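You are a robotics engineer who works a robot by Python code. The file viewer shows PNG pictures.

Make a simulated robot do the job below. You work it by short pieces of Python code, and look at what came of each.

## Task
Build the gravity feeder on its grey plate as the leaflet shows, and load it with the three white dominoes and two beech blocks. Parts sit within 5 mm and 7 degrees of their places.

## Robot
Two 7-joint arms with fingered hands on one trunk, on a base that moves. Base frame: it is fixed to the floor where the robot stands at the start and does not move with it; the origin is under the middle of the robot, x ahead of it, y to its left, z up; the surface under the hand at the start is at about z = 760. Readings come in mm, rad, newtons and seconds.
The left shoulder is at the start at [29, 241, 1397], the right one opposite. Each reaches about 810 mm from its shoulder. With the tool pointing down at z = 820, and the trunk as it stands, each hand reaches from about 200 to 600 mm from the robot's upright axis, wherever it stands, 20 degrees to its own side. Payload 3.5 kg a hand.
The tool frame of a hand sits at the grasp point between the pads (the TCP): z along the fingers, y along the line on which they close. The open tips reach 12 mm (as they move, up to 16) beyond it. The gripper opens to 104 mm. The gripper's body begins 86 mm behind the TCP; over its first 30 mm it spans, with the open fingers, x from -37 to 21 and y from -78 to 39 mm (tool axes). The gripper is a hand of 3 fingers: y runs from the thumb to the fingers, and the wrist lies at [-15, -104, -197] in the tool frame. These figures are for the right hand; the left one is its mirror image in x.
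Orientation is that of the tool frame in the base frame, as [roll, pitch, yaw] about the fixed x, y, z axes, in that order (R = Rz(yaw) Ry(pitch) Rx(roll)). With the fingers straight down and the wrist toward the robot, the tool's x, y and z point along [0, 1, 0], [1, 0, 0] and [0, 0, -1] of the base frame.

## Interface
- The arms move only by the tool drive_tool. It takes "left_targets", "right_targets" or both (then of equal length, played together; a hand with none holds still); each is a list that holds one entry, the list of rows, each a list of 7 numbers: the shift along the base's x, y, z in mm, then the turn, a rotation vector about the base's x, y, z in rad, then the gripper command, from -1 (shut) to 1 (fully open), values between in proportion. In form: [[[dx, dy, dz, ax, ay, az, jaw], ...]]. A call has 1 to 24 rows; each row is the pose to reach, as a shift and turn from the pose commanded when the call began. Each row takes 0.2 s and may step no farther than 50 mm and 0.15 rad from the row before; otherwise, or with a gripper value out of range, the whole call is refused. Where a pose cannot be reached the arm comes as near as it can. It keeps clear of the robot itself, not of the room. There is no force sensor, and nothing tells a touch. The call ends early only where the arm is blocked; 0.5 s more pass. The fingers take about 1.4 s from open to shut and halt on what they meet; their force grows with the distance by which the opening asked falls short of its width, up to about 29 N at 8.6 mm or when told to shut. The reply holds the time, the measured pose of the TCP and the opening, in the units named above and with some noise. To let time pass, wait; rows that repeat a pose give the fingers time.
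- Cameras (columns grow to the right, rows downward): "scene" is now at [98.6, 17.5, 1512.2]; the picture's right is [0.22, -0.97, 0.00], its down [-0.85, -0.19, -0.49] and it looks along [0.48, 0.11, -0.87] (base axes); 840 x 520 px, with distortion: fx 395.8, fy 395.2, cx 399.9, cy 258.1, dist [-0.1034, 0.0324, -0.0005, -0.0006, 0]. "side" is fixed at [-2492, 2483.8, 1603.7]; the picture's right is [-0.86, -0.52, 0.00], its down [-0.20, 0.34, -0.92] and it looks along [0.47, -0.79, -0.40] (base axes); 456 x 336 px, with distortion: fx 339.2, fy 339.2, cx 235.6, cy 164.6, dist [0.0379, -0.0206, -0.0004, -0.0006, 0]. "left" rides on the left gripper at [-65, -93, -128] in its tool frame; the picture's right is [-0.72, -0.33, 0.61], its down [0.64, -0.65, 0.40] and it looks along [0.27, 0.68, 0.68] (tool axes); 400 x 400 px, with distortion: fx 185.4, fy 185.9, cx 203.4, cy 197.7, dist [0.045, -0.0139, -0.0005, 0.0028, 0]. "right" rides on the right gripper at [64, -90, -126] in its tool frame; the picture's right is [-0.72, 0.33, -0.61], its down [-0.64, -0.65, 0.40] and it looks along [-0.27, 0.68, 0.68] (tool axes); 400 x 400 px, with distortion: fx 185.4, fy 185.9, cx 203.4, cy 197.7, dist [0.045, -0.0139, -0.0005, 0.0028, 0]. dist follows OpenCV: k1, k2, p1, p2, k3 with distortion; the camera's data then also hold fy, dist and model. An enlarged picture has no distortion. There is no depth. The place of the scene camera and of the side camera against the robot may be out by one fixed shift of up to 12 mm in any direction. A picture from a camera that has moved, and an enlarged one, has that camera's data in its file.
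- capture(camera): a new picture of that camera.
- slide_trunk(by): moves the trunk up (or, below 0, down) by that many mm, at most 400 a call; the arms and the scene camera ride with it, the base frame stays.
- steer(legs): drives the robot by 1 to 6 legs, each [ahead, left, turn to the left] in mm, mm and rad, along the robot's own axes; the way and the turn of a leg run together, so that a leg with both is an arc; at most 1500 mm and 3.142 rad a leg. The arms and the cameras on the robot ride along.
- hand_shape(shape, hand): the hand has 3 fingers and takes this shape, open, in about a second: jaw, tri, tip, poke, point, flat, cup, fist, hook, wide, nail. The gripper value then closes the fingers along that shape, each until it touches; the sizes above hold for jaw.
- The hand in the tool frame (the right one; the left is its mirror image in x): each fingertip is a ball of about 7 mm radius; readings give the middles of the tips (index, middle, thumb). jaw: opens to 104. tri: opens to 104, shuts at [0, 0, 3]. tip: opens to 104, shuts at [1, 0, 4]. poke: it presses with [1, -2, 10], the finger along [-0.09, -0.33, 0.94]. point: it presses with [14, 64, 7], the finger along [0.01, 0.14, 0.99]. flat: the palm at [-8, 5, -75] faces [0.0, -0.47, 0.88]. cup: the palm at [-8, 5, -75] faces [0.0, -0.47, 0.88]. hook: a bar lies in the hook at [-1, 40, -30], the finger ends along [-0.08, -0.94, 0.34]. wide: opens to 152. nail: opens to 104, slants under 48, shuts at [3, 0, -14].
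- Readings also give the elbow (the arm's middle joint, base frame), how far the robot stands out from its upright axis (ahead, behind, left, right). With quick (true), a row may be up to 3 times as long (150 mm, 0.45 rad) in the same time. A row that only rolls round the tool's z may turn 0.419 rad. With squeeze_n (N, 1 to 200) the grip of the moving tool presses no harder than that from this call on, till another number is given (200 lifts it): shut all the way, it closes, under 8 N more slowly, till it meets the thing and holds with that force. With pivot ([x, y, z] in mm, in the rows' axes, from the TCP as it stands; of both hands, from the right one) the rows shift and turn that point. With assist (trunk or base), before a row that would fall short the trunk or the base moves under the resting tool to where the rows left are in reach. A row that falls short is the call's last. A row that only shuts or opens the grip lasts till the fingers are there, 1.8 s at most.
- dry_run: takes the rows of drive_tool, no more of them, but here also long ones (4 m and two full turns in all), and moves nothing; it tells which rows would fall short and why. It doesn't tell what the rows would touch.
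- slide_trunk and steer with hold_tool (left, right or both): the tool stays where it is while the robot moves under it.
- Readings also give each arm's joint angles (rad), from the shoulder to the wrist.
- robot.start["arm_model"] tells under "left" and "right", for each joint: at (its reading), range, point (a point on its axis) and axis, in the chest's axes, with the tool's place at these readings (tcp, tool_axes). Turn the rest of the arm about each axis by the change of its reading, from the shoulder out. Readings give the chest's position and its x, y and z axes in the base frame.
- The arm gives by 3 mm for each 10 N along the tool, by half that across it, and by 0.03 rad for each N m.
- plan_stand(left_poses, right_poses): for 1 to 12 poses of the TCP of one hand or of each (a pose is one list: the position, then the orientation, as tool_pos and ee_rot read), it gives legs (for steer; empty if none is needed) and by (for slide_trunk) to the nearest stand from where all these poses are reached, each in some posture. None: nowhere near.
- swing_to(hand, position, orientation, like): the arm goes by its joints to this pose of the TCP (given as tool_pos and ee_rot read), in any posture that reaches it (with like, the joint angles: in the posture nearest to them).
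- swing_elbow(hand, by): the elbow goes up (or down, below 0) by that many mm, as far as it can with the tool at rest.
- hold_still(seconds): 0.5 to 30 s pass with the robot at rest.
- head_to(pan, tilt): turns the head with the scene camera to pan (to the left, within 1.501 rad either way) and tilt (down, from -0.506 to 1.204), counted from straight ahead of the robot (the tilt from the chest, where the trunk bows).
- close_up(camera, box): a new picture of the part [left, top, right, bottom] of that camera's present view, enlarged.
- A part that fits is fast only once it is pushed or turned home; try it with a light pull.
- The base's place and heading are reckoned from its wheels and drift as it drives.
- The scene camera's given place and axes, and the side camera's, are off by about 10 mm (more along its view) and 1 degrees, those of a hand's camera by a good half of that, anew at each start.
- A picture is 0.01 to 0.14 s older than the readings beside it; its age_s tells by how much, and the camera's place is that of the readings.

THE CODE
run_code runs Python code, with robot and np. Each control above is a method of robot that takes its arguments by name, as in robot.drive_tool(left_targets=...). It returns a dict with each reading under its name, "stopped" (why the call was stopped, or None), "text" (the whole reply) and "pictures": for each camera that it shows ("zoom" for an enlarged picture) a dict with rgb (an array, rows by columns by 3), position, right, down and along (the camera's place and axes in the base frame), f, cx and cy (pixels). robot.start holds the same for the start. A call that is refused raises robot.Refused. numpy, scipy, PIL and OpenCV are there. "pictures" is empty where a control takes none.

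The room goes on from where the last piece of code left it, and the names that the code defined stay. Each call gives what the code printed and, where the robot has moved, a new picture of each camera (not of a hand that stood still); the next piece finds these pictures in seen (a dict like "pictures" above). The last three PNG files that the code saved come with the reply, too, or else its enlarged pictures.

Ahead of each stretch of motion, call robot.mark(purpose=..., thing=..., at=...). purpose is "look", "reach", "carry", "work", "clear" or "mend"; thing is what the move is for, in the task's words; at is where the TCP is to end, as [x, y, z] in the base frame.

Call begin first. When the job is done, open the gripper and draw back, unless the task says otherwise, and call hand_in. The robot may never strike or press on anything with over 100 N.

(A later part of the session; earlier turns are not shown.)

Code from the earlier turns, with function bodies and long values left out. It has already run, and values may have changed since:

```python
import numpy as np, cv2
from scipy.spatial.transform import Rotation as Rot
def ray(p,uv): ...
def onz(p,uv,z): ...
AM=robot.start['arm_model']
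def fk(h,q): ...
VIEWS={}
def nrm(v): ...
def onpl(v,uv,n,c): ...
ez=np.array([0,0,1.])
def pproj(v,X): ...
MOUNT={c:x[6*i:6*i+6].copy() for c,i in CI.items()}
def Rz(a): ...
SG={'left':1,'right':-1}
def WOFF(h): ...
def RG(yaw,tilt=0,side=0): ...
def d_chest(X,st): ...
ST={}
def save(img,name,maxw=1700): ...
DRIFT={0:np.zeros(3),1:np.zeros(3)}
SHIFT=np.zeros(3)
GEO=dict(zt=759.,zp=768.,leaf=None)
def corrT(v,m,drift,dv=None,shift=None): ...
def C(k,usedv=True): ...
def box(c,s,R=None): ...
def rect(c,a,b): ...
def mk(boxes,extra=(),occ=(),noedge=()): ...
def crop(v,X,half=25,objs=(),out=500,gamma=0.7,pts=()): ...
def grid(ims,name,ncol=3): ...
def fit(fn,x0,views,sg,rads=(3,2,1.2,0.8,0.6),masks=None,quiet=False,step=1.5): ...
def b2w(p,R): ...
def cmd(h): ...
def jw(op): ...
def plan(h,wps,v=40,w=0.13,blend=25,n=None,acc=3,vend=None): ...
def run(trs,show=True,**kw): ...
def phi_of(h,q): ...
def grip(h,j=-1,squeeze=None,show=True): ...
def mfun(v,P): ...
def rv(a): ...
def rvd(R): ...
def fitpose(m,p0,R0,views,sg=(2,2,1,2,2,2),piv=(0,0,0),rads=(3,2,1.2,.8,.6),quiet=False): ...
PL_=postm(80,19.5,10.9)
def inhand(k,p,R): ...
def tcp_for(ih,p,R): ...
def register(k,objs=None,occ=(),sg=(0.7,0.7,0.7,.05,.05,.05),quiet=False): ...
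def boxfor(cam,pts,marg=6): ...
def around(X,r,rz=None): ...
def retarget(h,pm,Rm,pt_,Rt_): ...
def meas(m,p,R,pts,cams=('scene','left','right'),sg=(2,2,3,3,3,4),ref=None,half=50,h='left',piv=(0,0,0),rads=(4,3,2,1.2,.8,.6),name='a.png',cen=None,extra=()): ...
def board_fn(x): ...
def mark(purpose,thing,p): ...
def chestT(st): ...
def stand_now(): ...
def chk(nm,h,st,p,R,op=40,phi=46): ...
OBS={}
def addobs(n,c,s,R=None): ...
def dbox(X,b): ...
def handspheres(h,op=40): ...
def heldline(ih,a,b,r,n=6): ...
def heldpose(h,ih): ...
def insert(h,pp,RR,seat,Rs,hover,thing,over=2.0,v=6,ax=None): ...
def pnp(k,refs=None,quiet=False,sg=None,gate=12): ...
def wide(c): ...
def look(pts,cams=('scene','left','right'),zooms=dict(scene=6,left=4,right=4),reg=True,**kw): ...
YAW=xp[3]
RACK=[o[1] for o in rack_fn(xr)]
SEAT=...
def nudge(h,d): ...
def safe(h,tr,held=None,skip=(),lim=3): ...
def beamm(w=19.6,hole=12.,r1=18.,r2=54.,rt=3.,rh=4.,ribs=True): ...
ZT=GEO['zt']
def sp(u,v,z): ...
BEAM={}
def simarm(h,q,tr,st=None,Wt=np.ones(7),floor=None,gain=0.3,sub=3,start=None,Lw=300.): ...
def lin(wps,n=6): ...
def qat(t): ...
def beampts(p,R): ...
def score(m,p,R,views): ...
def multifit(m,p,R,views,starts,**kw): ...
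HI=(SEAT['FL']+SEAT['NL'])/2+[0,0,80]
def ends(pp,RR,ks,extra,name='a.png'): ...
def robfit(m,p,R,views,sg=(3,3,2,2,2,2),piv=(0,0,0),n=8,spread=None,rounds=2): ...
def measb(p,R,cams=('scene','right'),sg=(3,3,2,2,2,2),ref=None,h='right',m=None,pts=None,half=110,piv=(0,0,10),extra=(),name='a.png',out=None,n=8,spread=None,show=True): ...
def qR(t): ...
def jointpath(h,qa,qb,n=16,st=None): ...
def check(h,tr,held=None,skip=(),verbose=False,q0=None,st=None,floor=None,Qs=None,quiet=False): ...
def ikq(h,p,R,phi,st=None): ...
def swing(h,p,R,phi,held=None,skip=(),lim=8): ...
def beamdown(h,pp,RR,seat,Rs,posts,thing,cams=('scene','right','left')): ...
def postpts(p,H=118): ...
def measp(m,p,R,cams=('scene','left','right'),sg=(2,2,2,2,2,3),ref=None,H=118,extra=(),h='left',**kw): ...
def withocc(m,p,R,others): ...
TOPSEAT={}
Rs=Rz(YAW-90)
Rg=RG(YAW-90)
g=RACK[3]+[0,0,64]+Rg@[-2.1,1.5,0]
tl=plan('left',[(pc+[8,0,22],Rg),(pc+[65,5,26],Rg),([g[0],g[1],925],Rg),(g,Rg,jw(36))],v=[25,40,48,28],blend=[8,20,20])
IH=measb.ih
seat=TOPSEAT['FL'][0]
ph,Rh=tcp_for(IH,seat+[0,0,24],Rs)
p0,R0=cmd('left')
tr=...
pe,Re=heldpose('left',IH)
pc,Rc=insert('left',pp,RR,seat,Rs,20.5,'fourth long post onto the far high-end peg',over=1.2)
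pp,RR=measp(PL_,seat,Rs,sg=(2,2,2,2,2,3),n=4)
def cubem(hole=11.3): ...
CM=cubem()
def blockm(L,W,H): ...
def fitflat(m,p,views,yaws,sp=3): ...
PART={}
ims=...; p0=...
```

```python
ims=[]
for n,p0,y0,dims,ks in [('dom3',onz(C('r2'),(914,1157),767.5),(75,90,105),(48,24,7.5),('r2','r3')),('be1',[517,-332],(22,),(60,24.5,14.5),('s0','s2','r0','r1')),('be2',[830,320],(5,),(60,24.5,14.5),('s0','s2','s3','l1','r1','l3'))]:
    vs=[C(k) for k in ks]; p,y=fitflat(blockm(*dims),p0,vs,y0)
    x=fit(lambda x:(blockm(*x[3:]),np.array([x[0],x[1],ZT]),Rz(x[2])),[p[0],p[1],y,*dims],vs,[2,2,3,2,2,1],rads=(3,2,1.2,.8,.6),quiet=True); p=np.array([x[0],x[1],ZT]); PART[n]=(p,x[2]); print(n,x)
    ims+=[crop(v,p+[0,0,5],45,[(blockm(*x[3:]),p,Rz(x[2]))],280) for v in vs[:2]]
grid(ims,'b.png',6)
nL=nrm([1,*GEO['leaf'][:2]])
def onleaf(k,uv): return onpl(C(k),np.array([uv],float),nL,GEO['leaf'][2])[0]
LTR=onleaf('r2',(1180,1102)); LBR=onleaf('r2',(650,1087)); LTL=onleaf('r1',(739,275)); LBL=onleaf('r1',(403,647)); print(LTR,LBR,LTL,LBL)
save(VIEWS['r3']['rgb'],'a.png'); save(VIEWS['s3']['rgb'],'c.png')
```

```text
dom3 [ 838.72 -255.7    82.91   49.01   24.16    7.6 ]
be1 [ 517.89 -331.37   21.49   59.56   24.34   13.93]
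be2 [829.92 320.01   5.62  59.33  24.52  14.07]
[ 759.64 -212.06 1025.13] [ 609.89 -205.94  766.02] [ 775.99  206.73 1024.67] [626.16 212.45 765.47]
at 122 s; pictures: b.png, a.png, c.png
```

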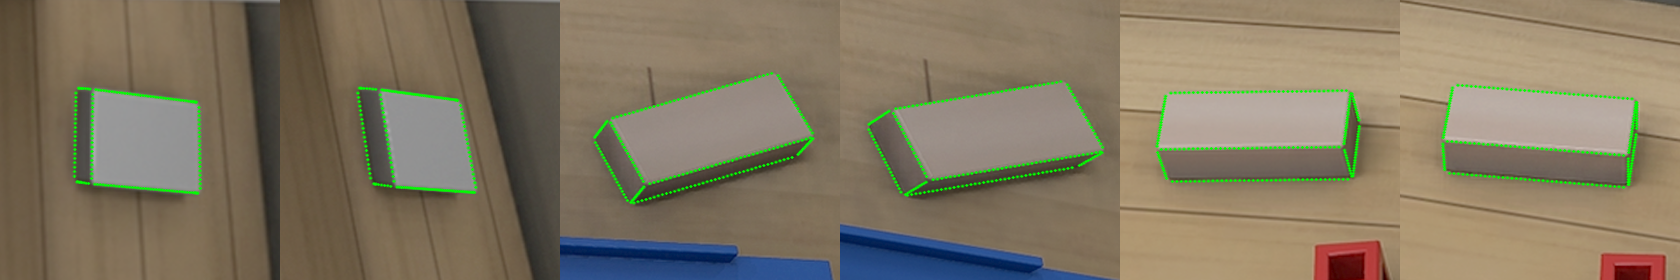

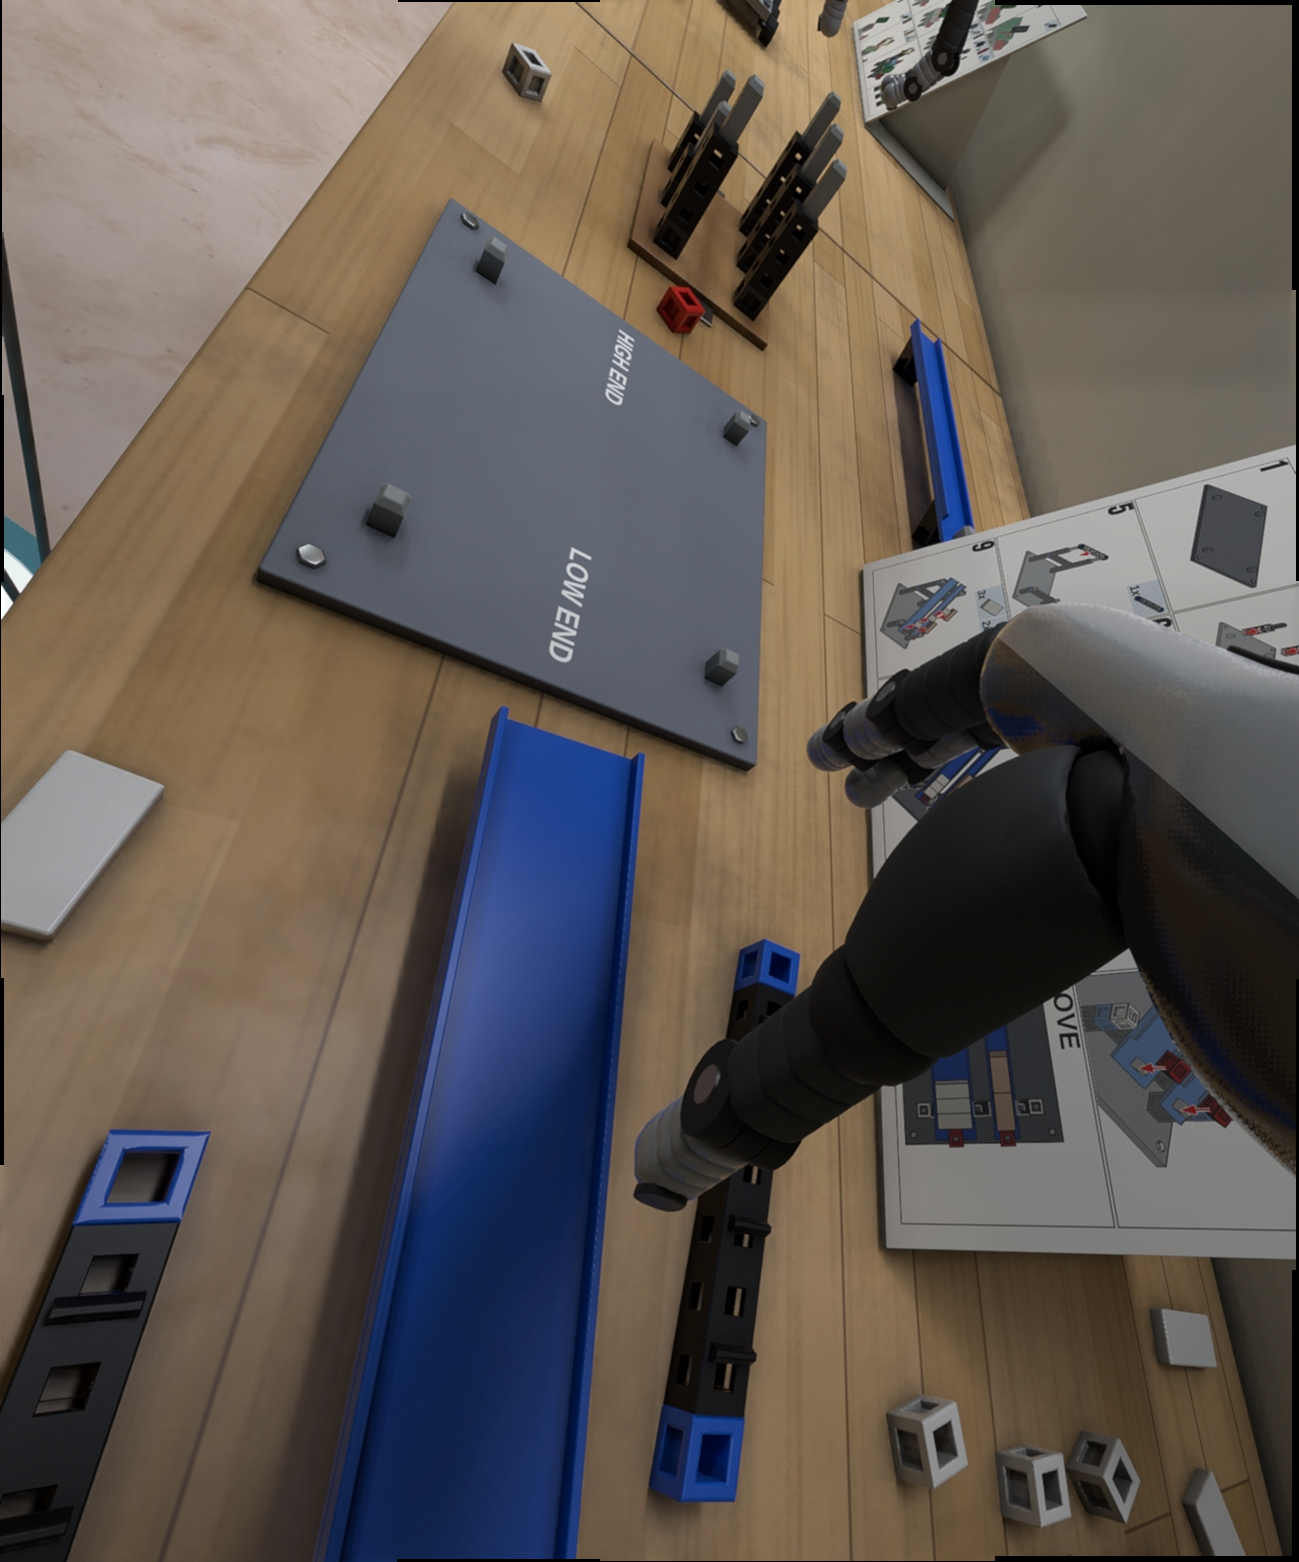

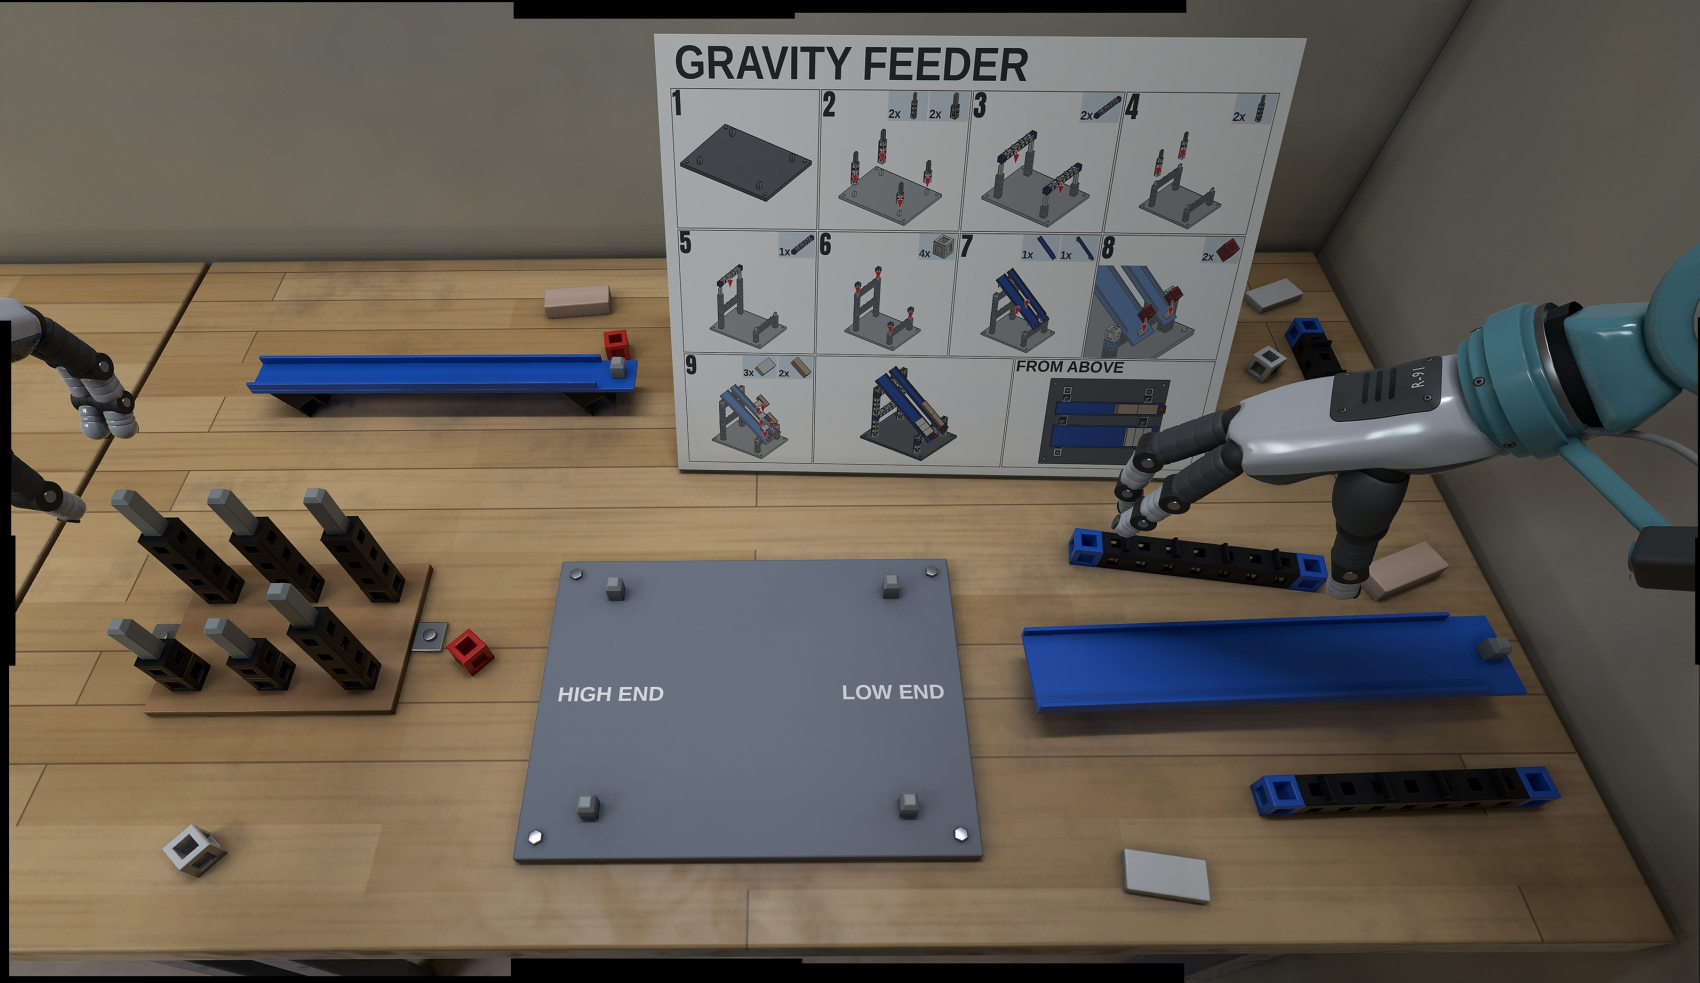

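```python
s3=C('s3'); sc3=VIEWS['s3']['rgb'].shape[1]/1700
def P3(u,v): return (np.array([u,v])+.5)*sc3-.5
print('table corners',onz(s3,[P3(1313,252),P3(1673,941),P3(208,263),P3(10,950)],ZT))
d=ray(s3,[P3(1472,0),P3(1322,248)]); print('corner az',np.degrees(np.arctan2(d[:,1],d[:,0])),s3['position'])
s1=C('s1'); sc1=VIEWS['s1']['rgb'].shape[1]/1700
s0=C('s0'); d0=ray(s0,[(np.array([1685,8])+.5)/.6,(np.array([1640,92])+.5)/.6]); print(np.degrees(np.arctan2(d0[:,1],d0[:,0])),s0['position'])
a1=np.arctan2(d[:,1],d[:,0]).mean(); a0=np.arctan2(d0[:,1],d0[:,0]).mean()
t=np.linalg.solve([[np.cos(a1),-np.cos(a0)],[np.sin(a1),-np.sin(a0)]],s0['position'][:2]-s3['position'][:2]); print('corner',s3['position'][:2]+t[0]*np.array([np.cos(a1),np.sin(a1)]))
p=robot.close_up(camera='scene',box=[520,400,700,520])['pictures']['zoom']; p['cam']='scene'; FL_=corrT(p,MOUNT['scene'],DRIFT[1],None,SHIFT); save(p['rgb'],'a.png')
print(onz(s0,[(np.array([1316,1120])+.5)/.6],0))
r,_=None,None
v=C('rw93'); save(v['rgb'],'b.png')
```

```text
table corners [[ 898.48 -400.5   759.78]
 [ 261.58 -394.86  759.78]
 [ 903.5   699.74  759.78]
 [ 268.26  589.15  759.78]]
corner az [-36.43 -36.44] [ 181.32  122.4  1298.74]
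[-27.42 -27.48] [ 112.03    0.06 1505.28]
corner [ 905.2  -411.97]
[ 326.31 -386.49    0.  ]
at 122 s; pictures: a.png, b.png
```

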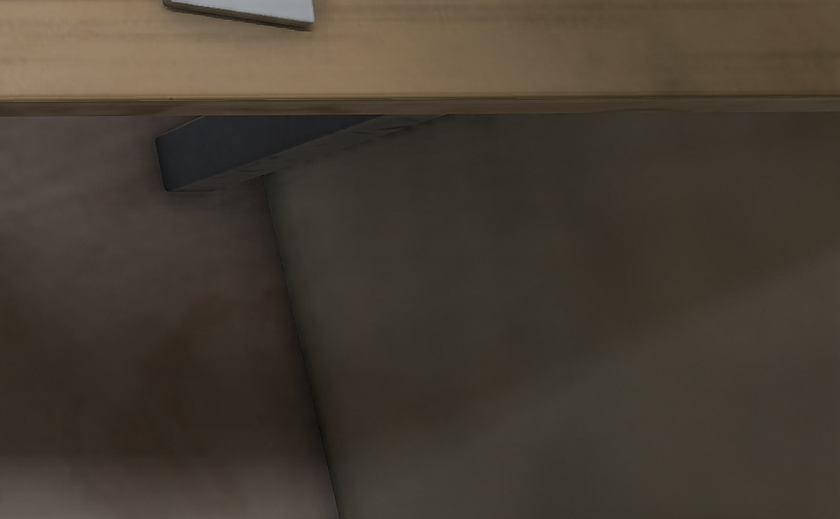

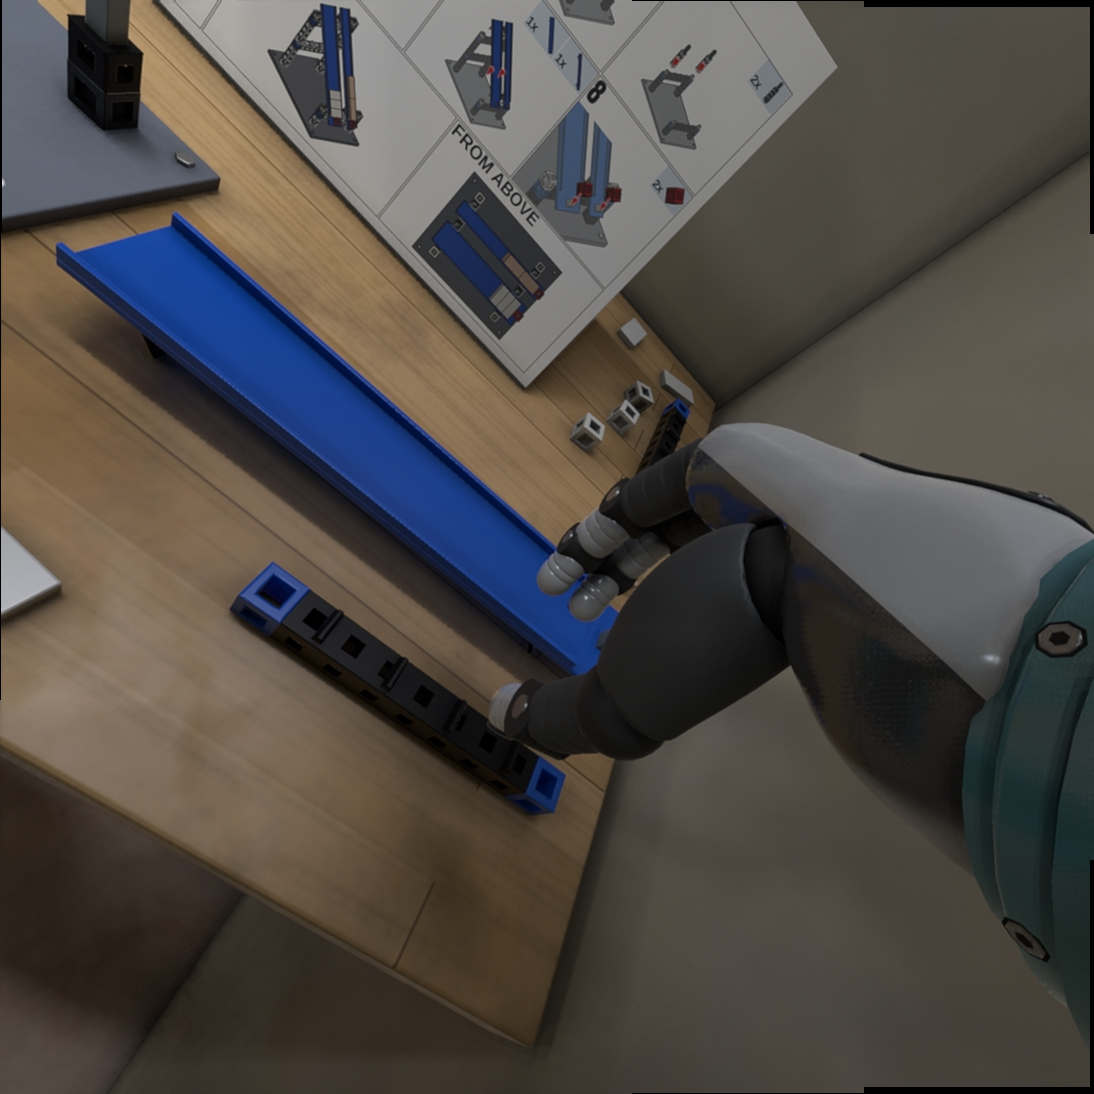

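```python
print(onz(FL_,[(266,178),(340,518)],0))
def armspheres(h,k):
    s=VIEWS[k]['st']; p,R=b2w(np.array(s[h+'_tool_pos']),Rot.from_euler('xyz',s[h+'_ee_rot']).as_matrix()); cs,r=handspheres(h,s[h+'_gripper_width']+3)
    c,Rc=b2w(np.array(s['chest position']),np.array(s['chest axes']).T); P=c+fk(h,np.array(s[h+'_joint angles']))[2]@Rc.T; t=np.linspace(0,1,7)[:,None]
    return np.vstack([p+cs@R.T,P[3]+(P[5]-P[3])*t]),np.r_[r,[70,50,48,48,48,48,58]]
def drawsph(k,h,X,half,out=800):
    v=C(k); im=crop(v,X,half,out=out); uv=pproj(v,X)[0]; dep=(np.array(X)-v['position'])@v['along']; r=half*v['f']/dep; s=out/(2*r); x0,y0=uv-r
    for t,rr in zip(*armspheres(h,k)):
        d=nrm(t-v['position']); a=nrm(np.cross(d,ez)); b=np.cross(d,a); an=np.linspace(0,2*np.pi,50)[:,None]
        u=(pproj(v,t+rr*(a*np.cos(an)+b*np.sin(an)))-[x0,y0]+.5)*s-.5; cv2.polylines(im,[u.astype(np.int32)],True,(0,255,0),1)
    return im
grid([drawsph('sw99','right',[410,0,980],170),drawsph('sw57','right',[460,-170,880],170),drawsph('lw136','right',[380,-100,1000],230),drawsph('sw73','right',[410,200,1020],150)],'a.png',2)
```

```text
[[ 319.69 -412.51    0.  ]
 [  99.96 -408.49    0.  ]]
at 122 s; pictures: a.png
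```

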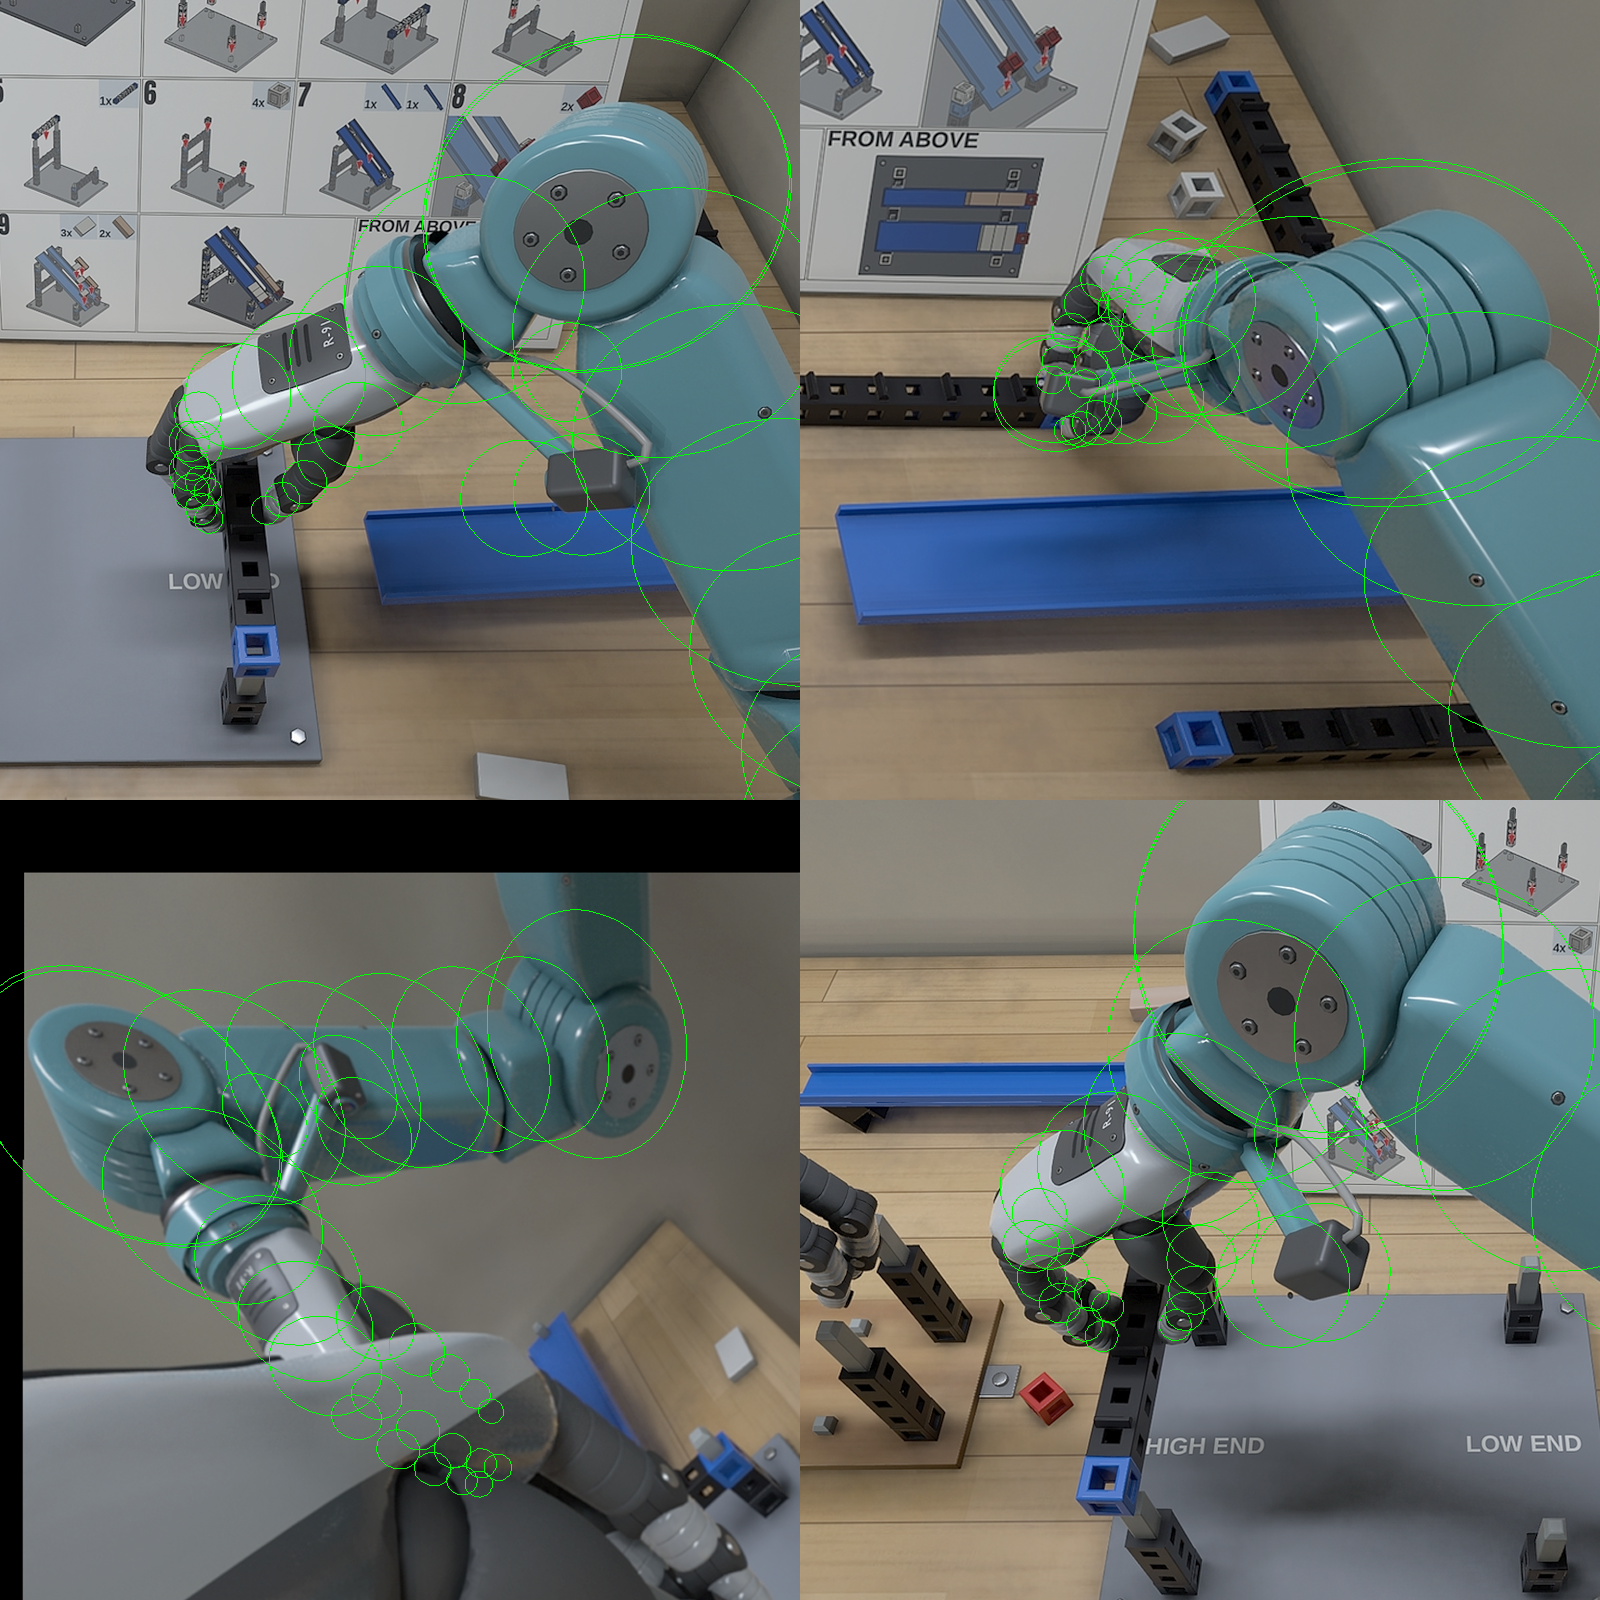

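```python
def handspheres(h,op=40):
    s=-SG[h]; a=op/2
    L=[((68,-100,-134),16),((74,-110,-144),20),((45,-90,-140),10),((40,-112,-160),10),((-15,-104,-197),56),((-15,-71,-153),40),((-10,-45,-125),33),((-8,-15,-104),29),((-8,12,-92),26),((-5,-50,-74),20)]
    for x,e in((6,0),(-11,4)): L+=[((x,a+7,4),7.5),((x,a*0.9+17+e*.5,-6),8.5),((x,33+e+a*0.52,-27),9.5),((x,31+e+a*0.3,-48),10.5),((x,27+a*0.1,-70),12)]
    L+=[((0,-a-8,3),7.5),((0,-a*0.95-20,-9),9.5),((0,-29-a*0.65,-27),11),((-2,-38-a*0.4,-48),17)]
    return np.array([(q[0]*s,q[1],q[2]) for q,r in L],float),np.array([r for q,r in L],float)
def d_leaf(X):
    e1=nrm(LBR-LBL); e2=nrm(LTL-LBL); d=X-LBL; a=np.clip(d@e1,0,419.5); b=np.clip(d@e2,-4,300); r=d-np.outer(a,e1)-np.outer(b,e2); n=np.cross(e2,e1); n*=np.sign(n[0])
    r=r-np.outer(np.clip(r@n,0,4),n); return np.linalg.norm(r,axis=1)
def wallY(X): return -406-0.005*X[:,0]
def armclear(h,p,R,q,st,op,held=None,skip=()):
    c,Rc=chestT(st); cs,r=handspheres(h,op); X=p+cs@R.T; w={}
    w['reach']=581-np.linalg.norm((p+R@WOFF(h)-c)@Rc-[20,240.5*SG[h],0]); rg=AM[h]['rng']
    w['mg']=np.minimum(q-rg[:,0],rg[:,1]-q).min(); P=c+fk(h,q)[2]@Rc.T; S,E,W=P[1],P[3],P[5]; t=np.linspace(0,1,7)[:,None]
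    X=np.vstack([X,E+(W-E)*t,S+(E-S)*t[3:]]); rr=np.r_[r,[68,50,48,48,48,48,56],[55,55,55,68]]
    w['chest']=(d_chest(X[:-4],st)-rr[:-4]).min()
    if held is not None: X=np.vstack([X,p+np.array(held[0])@R.T]); rr=np.r_[rr,np.full(len(held[0]),held[1])]
    w['wall']=(X[:,1]-wallY(X)-rr).min(); w['leaf']=(d_leaf(X)-rr).min(); w['back']=(904-X[:,0]-rr).min(); w['table']=dbox(X,TABLE).__sub__(rr).min()
    for n,b in OBS.items():
        if n not in skip: w[n]=(dbox(X,b)-rr).min()
    return w
TABLE=box((583,500,ZT-20),(640,1800,40))
def check(h,tr,held=None,skip=(),verbose=False,q0=None,st=None,floor=None,Qs=None,quiet=False):
    st=st or stand_now(); worst={}
    if Qs is None: Qs=simarm(h,ST[h+'_joint angles'] if q0 is None else q0,tr,st,floor=floor)
    for i,((p,R,j),q) in enumerate(zip(tr,Qs)):
        w=armclear(h,np.array(p),R,q,st,max(20 if held is not None else 0,(j+1)*52),held,skip)
        if verbose: print(i,np.array(p).round(),q.round(2),round(phi_of(h,q)),{k:round(v) for k,v in w.items() if v<30 and k!='mg'})
        for k,v in w.items():
            if k not in worst or v<worst[k][0]: worst[k]=(round(float(v),2),i)
    if not quiet: print(len(tr),'rows, end phi',round(phi_of(h,Qs[-1])),'q',Qs[-1].round(2),{k:v for k,v in worst.items() if v[0]<45})
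    check.q=Qs[-1]; check.worst=worst
def chk(nm,h,st,p,R,op=36,phi=35,skip=(),held=None):
    p=np.array(p,float); q=ikq(h,p,R,phi,st); c,Rc=chestT(st)
    if q is None: print(f'{nm:10s} NONE d={np.linalg.norm((p+R@WOFF(h)-c)@Rc-[20,240.5*SG[h],0]):.0f}'); return
    print(f'{nm:10s}',q.round(2),{k:(round(v) if k!='mg' else round(v,2)) for k,v in armclear(h,p,R,q,st,op,held,skip).items() if v<45}); return q
def RL(yaw,lean=0,tilt=0):
    """lean>0: wrist toward the tool's -x for yaw (right of the heading's left normal)"""
    return RG(yaw,tilt,-lean)
addobs('FL',SEAT['FL']+[0,0,90],(20,20,180)); OBS['FLp']=box(SEAT['FL']+[0,0,199],(11,11,38))
for n in('w1','w2','w3','w4','red1','red2'): addobs(n,PART[n][0]+[0,0,10],(20,20,20),Rz(PART[n][1]))
for n in('dom1','dom2','dom3'): addobs(n,PART[n][0]+[0,0,3.8],(24,48,7.6),Rz(PART[n][1]))
for n in('be1','be2'): addobs(n,PART[n][0]+[0,0,7],(24.5,60,14),Rz(PART[n][1]))
addobs('b3',BEAM['b3'][0]+[0,0,12],(20,180,24),BEAM['b3'][1])
print(RG(-90,0,20)@WOFF('right'),RG(-90,0,-20)@WOFF('right'))
s0_=stand_now(); TOP=HI+[0,0,100]
for dz in(-210,-260):
    st=(*s0_[:3],dz); print(st)
    for lean in(10,20,30):
        chk('b3 %d'%lean,'right',st,(660,-342.5,777),RG(-91,0,lean),op=32,skip=('b3',)); chk(' top','right',st,TOP+[31,0,62],Rz(180)@RG(-91,0,lean),phi=45)
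    for yaw,lean in((0,0),(0,10),(-90,20)): chk('w3 %d %d'%(yaw,lean),'right',st,PART['w3'][0]+[0,0,15],RG(yaw,0,lean),skip=('b3','w3'))
    for yaw,lean in((11,0),(-79,20)): chk('w4 %d %d'%(yaw,lean),'right',st,PART['w4'][0]+[0,0,15],RG(yaw,0,lean),skip=('b3','w4'))
    for yaw,lean in((-56,20),(-56,30),(34,-20)): chk('w2 %d %d'%(yaw,lean),'right',st,PART['w2'][0]+[0,0,15],RG(yaw,0,lean),skip=('b3','w2','w3'))
    chk('capNL','left',st,SEAT['NL']+[0,0,240],RG(-90),phi=60); chk('capFL','right',st,SEAT['FL']+[0,0,240],RG(90),phi=45); chk('capFL0','right',st,SEAT['FL']+[0,0,240],RG(0),phi=60)
```

```text
[-81.64 104.5  180.14] [ 53.26 104.5  190.47]
(np.float64(10.4), np.float64(128.9), np.float64(-0.28), -210)
b3 10      NONE d=589
 top       [ 1.29 -0.11 -0.85  1.3   1.28 -1.58 -0.34] {'mg': np.float64(0.29), 'FLp': 35}
b3 20      [ 0.98  0.38 -0.46  0.71 -0.11 -1.2   1.86] {'reach': 17, 'mg': np.float64(0.67), 'wall': 12, 'leaf': 12, 'table': 2, 'w3': 7, 'w4': 28}
 top       [ 1.33 -0.14 -0.84  1.1   1.42 -1.6  -0.37] {'mg': np.float64(0.26), 'FLp': 35}
b3 30      [ 0.82  0.43 -0.4   0.92 -0.18 -1.14  1.99] {'reach': 36, 'mg': np.float64(0.83), 'wall': 12, 'leaf': 33, 'table': 1, 'w3': 8, 'w4': 25}
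 top       [ 1.38 -0.19 -0.83  0.87  1.55 -1.64 -0.42] {'reach': 31, 'mg': np.float64(0.21), 'FLp': 36}
w3 0 0     [ 1.07  0.46 -0.43  0.52  0.79 -0.78 -0.29] {'reach': 6, 'mg': np.float64(0.49), 'table': 4, 'w2': -2, 'w4': 10}
w3 0 10    NONE d=590
w3 -90 20  [ 1.07  0.26 -0.53  0.55 -0.14 -1.17  1.93] {'reach': 7, 'mg': np.float64(0.51), 'leaf': -14, 'table': 0, 'w2': 30, 'w4': 37}
w4 11 0    [ 0.72  0.56 -0.25  1.09  0.79 -1.   -0.31] {'mg': np.float64(0.97), 'leaf': 38, 'table': 4, 'w3': 8}
w4 -79 20  [ 0.68  0.42 -0.4   1.26 -0.11 -1.37  1.75] {'mg': np.float64(0.64), 'leaf': 18, 'table': 0, 'w3': 32}
w2 -56 20  NONE d=592
w2 -56 30  [ 1.12  0.35 -0.48  0.32  0.33 -0.49  1.15] {'reach': -1, 'mg': np.float64(0.29), 'leaf': 13, 'table': -1}
w2 34 -20  NONE d=613
capNL      [ 1.05  0.84 -0.71  2.34  1.64 -1.47 -0.24] {'mg': np.float64(0.17), 'NLp': 19}
capFL      [ 1.33 -0.13 -0.83  1.2   1.18 -1.52 -0.51] {'mg': np.float64(0.27), 'FLp': 19}
capFL0     [ 1.36 -0.24 -1.12  1.44  0.44 -1.88  1.23] {'mg': np.float64(0.13), 'FLp': 19}
(np.float64(10.4), np.float64(128.9), np.float64(-0.28), -260)
b3 10      [ 1.13  0.4  -0.49  0.72 -0.03 -1.44  1.68] {'reach': 18, 'mg': np.float64(0.57), 'wall': 12, 'leaf': 3, 'table': 4, 'w3': 6, 'w4': 31}
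 top       [ 1.39 -0.14 -0.79  1.32  1.31 -1.66 -0.26] {'mg': np.float64(0.26), 'FLp': 35}
b3 20      [ 0.95  0.46 -0.42  1.   -0.06 -1.41  1.79] {'reach': 44, 'mg': np.float64(0.6), 'wall': 12, 'leaf': 12, 'table': 2, 'w3': 7, 'w4': 28}
 top       [ 1.43 -0.16 -0.78  1.14  1.44 -1.67 -0.28] {'mg': np.float64(0.24), 'FLp': 35}
b3 30      [ 0.81  0.49 -0.36  1.17 -0.12 -1.32  1.92] {'mg': np.float64(0.69), 'wall': 12, 'leaf': 33, 'table': 1, 'w3': 8, 'w4': 25}
 top       [ 1.47 -0.19 -0.79  0.94  1.57 -1.69 -0.31] {'reach': 38, 'mg': np.float64(0.21), 'FLp': 36}
w3 0 0     [ 1.01  0.55 -0.37  0.87  0.71 -0.99 -0.12] {'reach': 31, 'mg': np.float64(0.84), 'table': 4, 'w2': -2, 'w4': 10}
w3 0 10    [ 1.07  0.56 -0.39  0.7   0.97 -0.97 -0.26] {'reach': 16, 'mg': np.float64(0.67), 'wall': 12, 'table': 2, 'w2': -2, 'w4': 11}
w3 -90 20  [ 1.02  0.36 -0.49  0.91 -0.1  -1.42  1.85] {'reach': 34, 'mg': np.float64(0.59), 'leaf': -14, 'table': 0, 'w2': 30, 'w4': 37}
w4 11 0    [ 0.73  0.62 -0.21  1.28  0.79 -1.14 -0.22] {'mg': np.float64(0.86), 'leaf': 38, 'table': 4, 'w3': 8}
w4 -79 20  [ 0.71  0.47 -0.37  1.45 -0.07 -1.53  1.7 ] {'mg': np.float64(0.48), 'leaf': 18, 'table': 0, 'w3': 32}
w2 -56 20  [ 1.11  0.42 -0.47  0.68  0.21 -0.92  1.18] {'reach': 15, 'mg': np.float64(0.65), 'leaf': -7, 'table': 0}
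w2 -56 30  [ 0.98  0.48 -0.41  0.84  0.28 -0.81  1.24] {'reach': 27, 'mg': np.float64(0.8), 'leaf': 13, 'table': -1}
w2 34 -20  NONE d=588
capNL      [ 1.25  0.83 -0.69  2.34  1.78 -1.51 -0.14] {'mg': np.float64(0.17), 'NLp': 19}
capFL      [ 1.43 -0.16 -0.78  1.22  1.2  -1.61 -0.44] {'mg': np.float64(0.25), 'FLp': 19}
capFL0     [ 1.46 -0.28 -1.03  1.45  0.46 -1.99  1.19] {'mg': np.float64(0.02), 'FLp': 19}
at 122 s; pictures: none, as the robot has not moved
```

```python
import inspect, time
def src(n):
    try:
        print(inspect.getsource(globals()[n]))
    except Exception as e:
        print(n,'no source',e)
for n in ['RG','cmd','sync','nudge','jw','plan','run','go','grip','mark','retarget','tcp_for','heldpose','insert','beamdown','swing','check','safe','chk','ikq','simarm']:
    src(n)
```

```text
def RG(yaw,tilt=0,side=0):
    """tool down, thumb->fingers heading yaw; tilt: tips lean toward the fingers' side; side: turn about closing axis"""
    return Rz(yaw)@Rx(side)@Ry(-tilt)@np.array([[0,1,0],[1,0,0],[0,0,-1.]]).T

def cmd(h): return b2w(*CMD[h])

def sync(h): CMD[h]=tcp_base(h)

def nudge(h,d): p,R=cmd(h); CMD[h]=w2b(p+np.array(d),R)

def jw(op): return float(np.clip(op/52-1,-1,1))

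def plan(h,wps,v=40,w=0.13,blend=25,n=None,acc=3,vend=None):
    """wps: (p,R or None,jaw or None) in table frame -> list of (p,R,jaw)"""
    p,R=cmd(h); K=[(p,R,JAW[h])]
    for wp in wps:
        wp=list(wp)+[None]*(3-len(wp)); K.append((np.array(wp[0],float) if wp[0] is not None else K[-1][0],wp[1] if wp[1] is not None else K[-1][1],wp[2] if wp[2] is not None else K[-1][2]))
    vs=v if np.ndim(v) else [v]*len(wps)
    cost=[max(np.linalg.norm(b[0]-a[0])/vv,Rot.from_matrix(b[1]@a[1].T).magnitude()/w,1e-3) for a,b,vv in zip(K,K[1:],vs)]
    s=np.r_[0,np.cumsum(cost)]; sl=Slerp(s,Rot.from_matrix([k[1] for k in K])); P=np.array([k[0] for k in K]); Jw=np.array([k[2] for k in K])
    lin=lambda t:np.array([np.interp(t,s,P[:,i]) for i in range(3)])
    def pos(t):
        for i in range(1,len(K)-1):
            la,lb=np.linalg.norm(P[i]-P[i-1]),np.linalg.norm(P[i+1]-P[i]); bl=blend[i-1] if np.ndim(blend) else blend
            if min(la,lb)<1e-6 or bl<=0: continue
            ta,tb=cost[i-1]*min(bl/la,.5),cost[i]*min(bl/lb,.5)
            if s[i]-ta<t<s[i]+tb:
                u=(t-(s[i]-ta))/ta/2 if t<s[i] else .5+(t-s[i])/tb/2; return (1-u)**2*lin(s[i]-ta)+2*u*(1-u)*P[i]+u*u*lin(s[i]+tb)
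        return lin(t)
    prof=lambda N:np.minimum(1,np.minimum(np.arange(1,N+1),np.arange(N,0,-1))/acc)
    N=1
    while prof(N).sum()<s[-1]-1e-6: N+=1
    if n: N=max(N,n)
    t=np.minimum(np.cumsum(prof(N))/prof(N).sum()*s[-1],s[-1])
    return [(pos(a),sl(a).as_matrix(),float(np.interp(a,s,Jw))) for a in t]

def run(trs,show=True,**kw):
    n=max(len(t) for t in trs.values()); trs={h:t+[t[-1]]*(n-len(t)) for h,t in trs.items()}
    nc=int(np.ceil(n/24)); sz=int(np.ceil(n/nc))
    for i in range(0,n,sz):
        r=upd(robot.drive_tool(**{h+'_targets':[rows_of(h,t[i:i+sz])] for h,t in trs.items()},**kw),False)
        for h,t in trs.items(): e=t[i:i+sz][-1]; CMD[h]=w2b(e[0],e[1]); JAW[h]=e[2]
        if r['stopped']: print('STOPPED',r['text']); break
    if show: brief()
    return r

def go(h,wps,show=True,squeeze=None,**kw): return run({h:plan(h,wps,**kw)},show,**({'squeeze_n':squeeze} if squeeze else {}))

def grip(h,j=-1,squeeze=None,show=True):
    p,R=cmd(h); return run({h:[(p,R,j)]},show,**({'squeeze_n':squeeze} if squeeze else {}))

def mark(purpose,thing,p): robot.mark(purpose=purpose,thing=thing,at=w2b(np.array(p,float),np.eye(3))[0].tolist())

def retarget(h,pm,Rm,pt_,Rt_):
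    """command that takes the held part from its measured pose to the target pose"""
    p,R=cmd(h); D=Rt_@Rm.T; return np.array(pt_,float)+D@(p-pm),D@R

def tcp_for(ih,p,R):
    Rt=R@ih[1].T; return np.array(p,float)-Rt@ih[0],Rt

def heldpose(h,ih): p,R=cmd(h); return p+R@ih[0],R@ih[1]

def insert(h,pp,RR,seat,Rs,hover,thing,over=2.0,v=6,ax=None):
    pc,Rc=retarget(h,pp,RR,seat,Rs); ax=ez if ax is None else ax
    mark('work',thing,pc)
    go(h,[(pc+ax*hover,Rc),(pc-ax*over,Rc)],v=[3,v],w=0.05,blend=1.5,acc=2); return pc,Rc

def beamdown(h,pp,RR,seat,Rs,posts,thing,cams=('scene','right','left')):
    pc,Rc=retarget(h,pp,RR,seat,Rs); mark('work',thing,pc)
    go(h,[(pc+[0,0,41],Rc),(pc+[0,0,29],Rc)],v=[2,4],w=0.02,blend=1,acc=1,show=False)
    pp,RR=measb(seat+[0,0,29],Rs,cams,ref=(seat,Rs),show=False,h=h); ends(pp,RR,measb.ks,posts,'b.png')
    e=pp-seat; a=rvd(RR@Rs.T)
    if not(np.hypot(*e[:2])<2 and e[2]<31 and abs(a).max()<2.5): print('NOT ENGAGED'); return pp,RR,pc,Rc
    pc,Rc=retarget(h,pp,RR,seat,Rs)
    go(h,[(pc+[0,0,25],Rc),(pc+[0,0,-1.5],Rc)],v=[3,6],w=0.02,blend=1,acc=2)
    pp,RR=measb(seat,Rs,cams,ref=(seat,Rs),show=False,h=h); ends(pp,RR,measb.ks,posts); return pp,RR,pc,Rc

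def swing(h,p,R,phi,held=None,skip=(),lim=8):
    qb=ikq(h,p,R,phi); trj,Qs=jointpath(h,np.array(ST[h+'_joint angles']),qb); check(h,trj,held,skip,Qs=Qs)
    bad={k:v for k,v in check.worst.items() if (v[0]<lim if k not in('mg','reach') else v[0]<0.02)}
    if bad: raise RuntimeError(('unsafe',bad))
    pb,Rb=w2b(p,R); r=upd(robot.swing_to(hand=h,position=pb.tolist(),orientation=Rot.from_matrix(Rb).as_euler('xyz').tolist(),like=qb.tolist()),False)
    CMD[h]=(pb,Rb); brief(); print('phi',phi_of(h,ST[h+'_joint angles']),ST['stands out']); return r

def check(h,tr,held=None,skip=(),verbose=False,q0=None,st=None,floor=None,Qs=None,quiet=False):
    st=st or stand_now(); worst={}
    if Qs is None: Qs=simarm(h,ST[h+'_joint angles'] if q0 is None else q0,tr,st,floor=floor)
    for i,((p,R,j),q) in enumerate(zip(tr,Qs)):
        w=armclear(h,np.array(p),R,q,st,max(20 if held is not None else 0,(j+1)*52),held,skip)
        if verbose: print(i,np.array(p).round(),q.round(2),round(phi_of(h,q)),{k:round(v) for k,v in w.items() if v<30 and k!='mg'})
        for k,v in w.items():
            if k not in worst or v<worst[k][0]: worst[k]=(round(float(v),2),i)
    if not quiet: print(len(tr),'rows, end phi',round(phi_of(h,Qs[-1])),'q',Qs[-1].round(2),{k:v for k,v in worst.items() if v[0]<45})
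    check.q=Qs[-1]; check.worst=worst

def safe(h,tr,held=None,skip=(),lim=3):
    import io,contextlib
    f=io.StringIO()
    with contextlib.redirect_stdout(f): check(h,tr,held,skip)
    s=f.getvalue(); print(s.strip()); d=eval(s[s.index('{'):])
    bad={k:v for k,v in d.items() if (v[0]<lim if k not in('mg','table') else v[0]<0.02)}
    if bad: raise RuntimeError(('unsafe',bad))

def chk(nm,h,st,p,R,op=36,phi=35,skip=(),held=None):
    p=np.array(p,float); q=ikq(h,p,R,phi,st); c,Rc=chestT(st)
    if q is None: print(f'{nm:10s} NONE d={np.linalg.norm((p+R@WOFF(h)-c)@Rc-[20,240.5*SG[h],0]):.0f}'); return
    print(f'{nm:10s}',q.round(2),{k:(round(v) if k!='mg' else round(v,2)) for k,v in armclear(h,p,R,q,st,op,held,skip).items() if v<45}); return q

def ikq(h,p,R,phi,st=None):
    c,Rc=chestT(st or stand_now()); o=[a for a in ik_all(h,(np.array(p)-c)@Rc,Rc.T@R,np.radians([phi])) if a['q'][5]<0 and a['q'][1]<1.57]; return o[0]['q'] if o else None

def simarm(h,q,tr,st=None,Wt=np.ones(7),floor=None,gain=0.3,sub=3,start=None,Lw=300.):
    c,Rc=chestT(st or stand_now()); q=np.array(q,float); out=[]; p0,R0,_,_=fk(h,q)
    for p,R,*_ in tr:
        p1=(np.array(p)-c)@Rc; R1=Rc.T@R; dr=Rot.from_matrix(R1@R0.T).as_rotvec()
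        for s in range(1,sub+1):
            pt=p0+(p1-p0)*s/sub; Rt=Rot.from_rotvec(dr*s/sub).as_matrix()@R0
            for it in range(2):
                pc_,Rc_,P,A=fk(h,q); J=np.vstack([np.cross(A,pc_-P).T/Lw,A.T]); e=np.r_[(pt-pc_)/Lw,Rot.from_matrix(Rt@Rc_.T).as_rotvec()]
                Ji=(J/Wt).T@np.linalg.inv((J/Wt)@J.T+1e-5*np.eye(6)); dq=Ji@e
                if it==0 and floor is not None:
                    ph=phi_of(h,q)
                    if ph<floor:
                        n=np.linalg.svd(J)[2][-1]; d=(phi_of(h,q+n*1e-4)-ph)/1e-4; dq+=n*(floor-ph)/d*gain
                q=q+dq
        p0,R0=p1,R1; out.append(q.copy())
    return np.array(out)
at 122 s; pictures: none, as the robot has not moved
```

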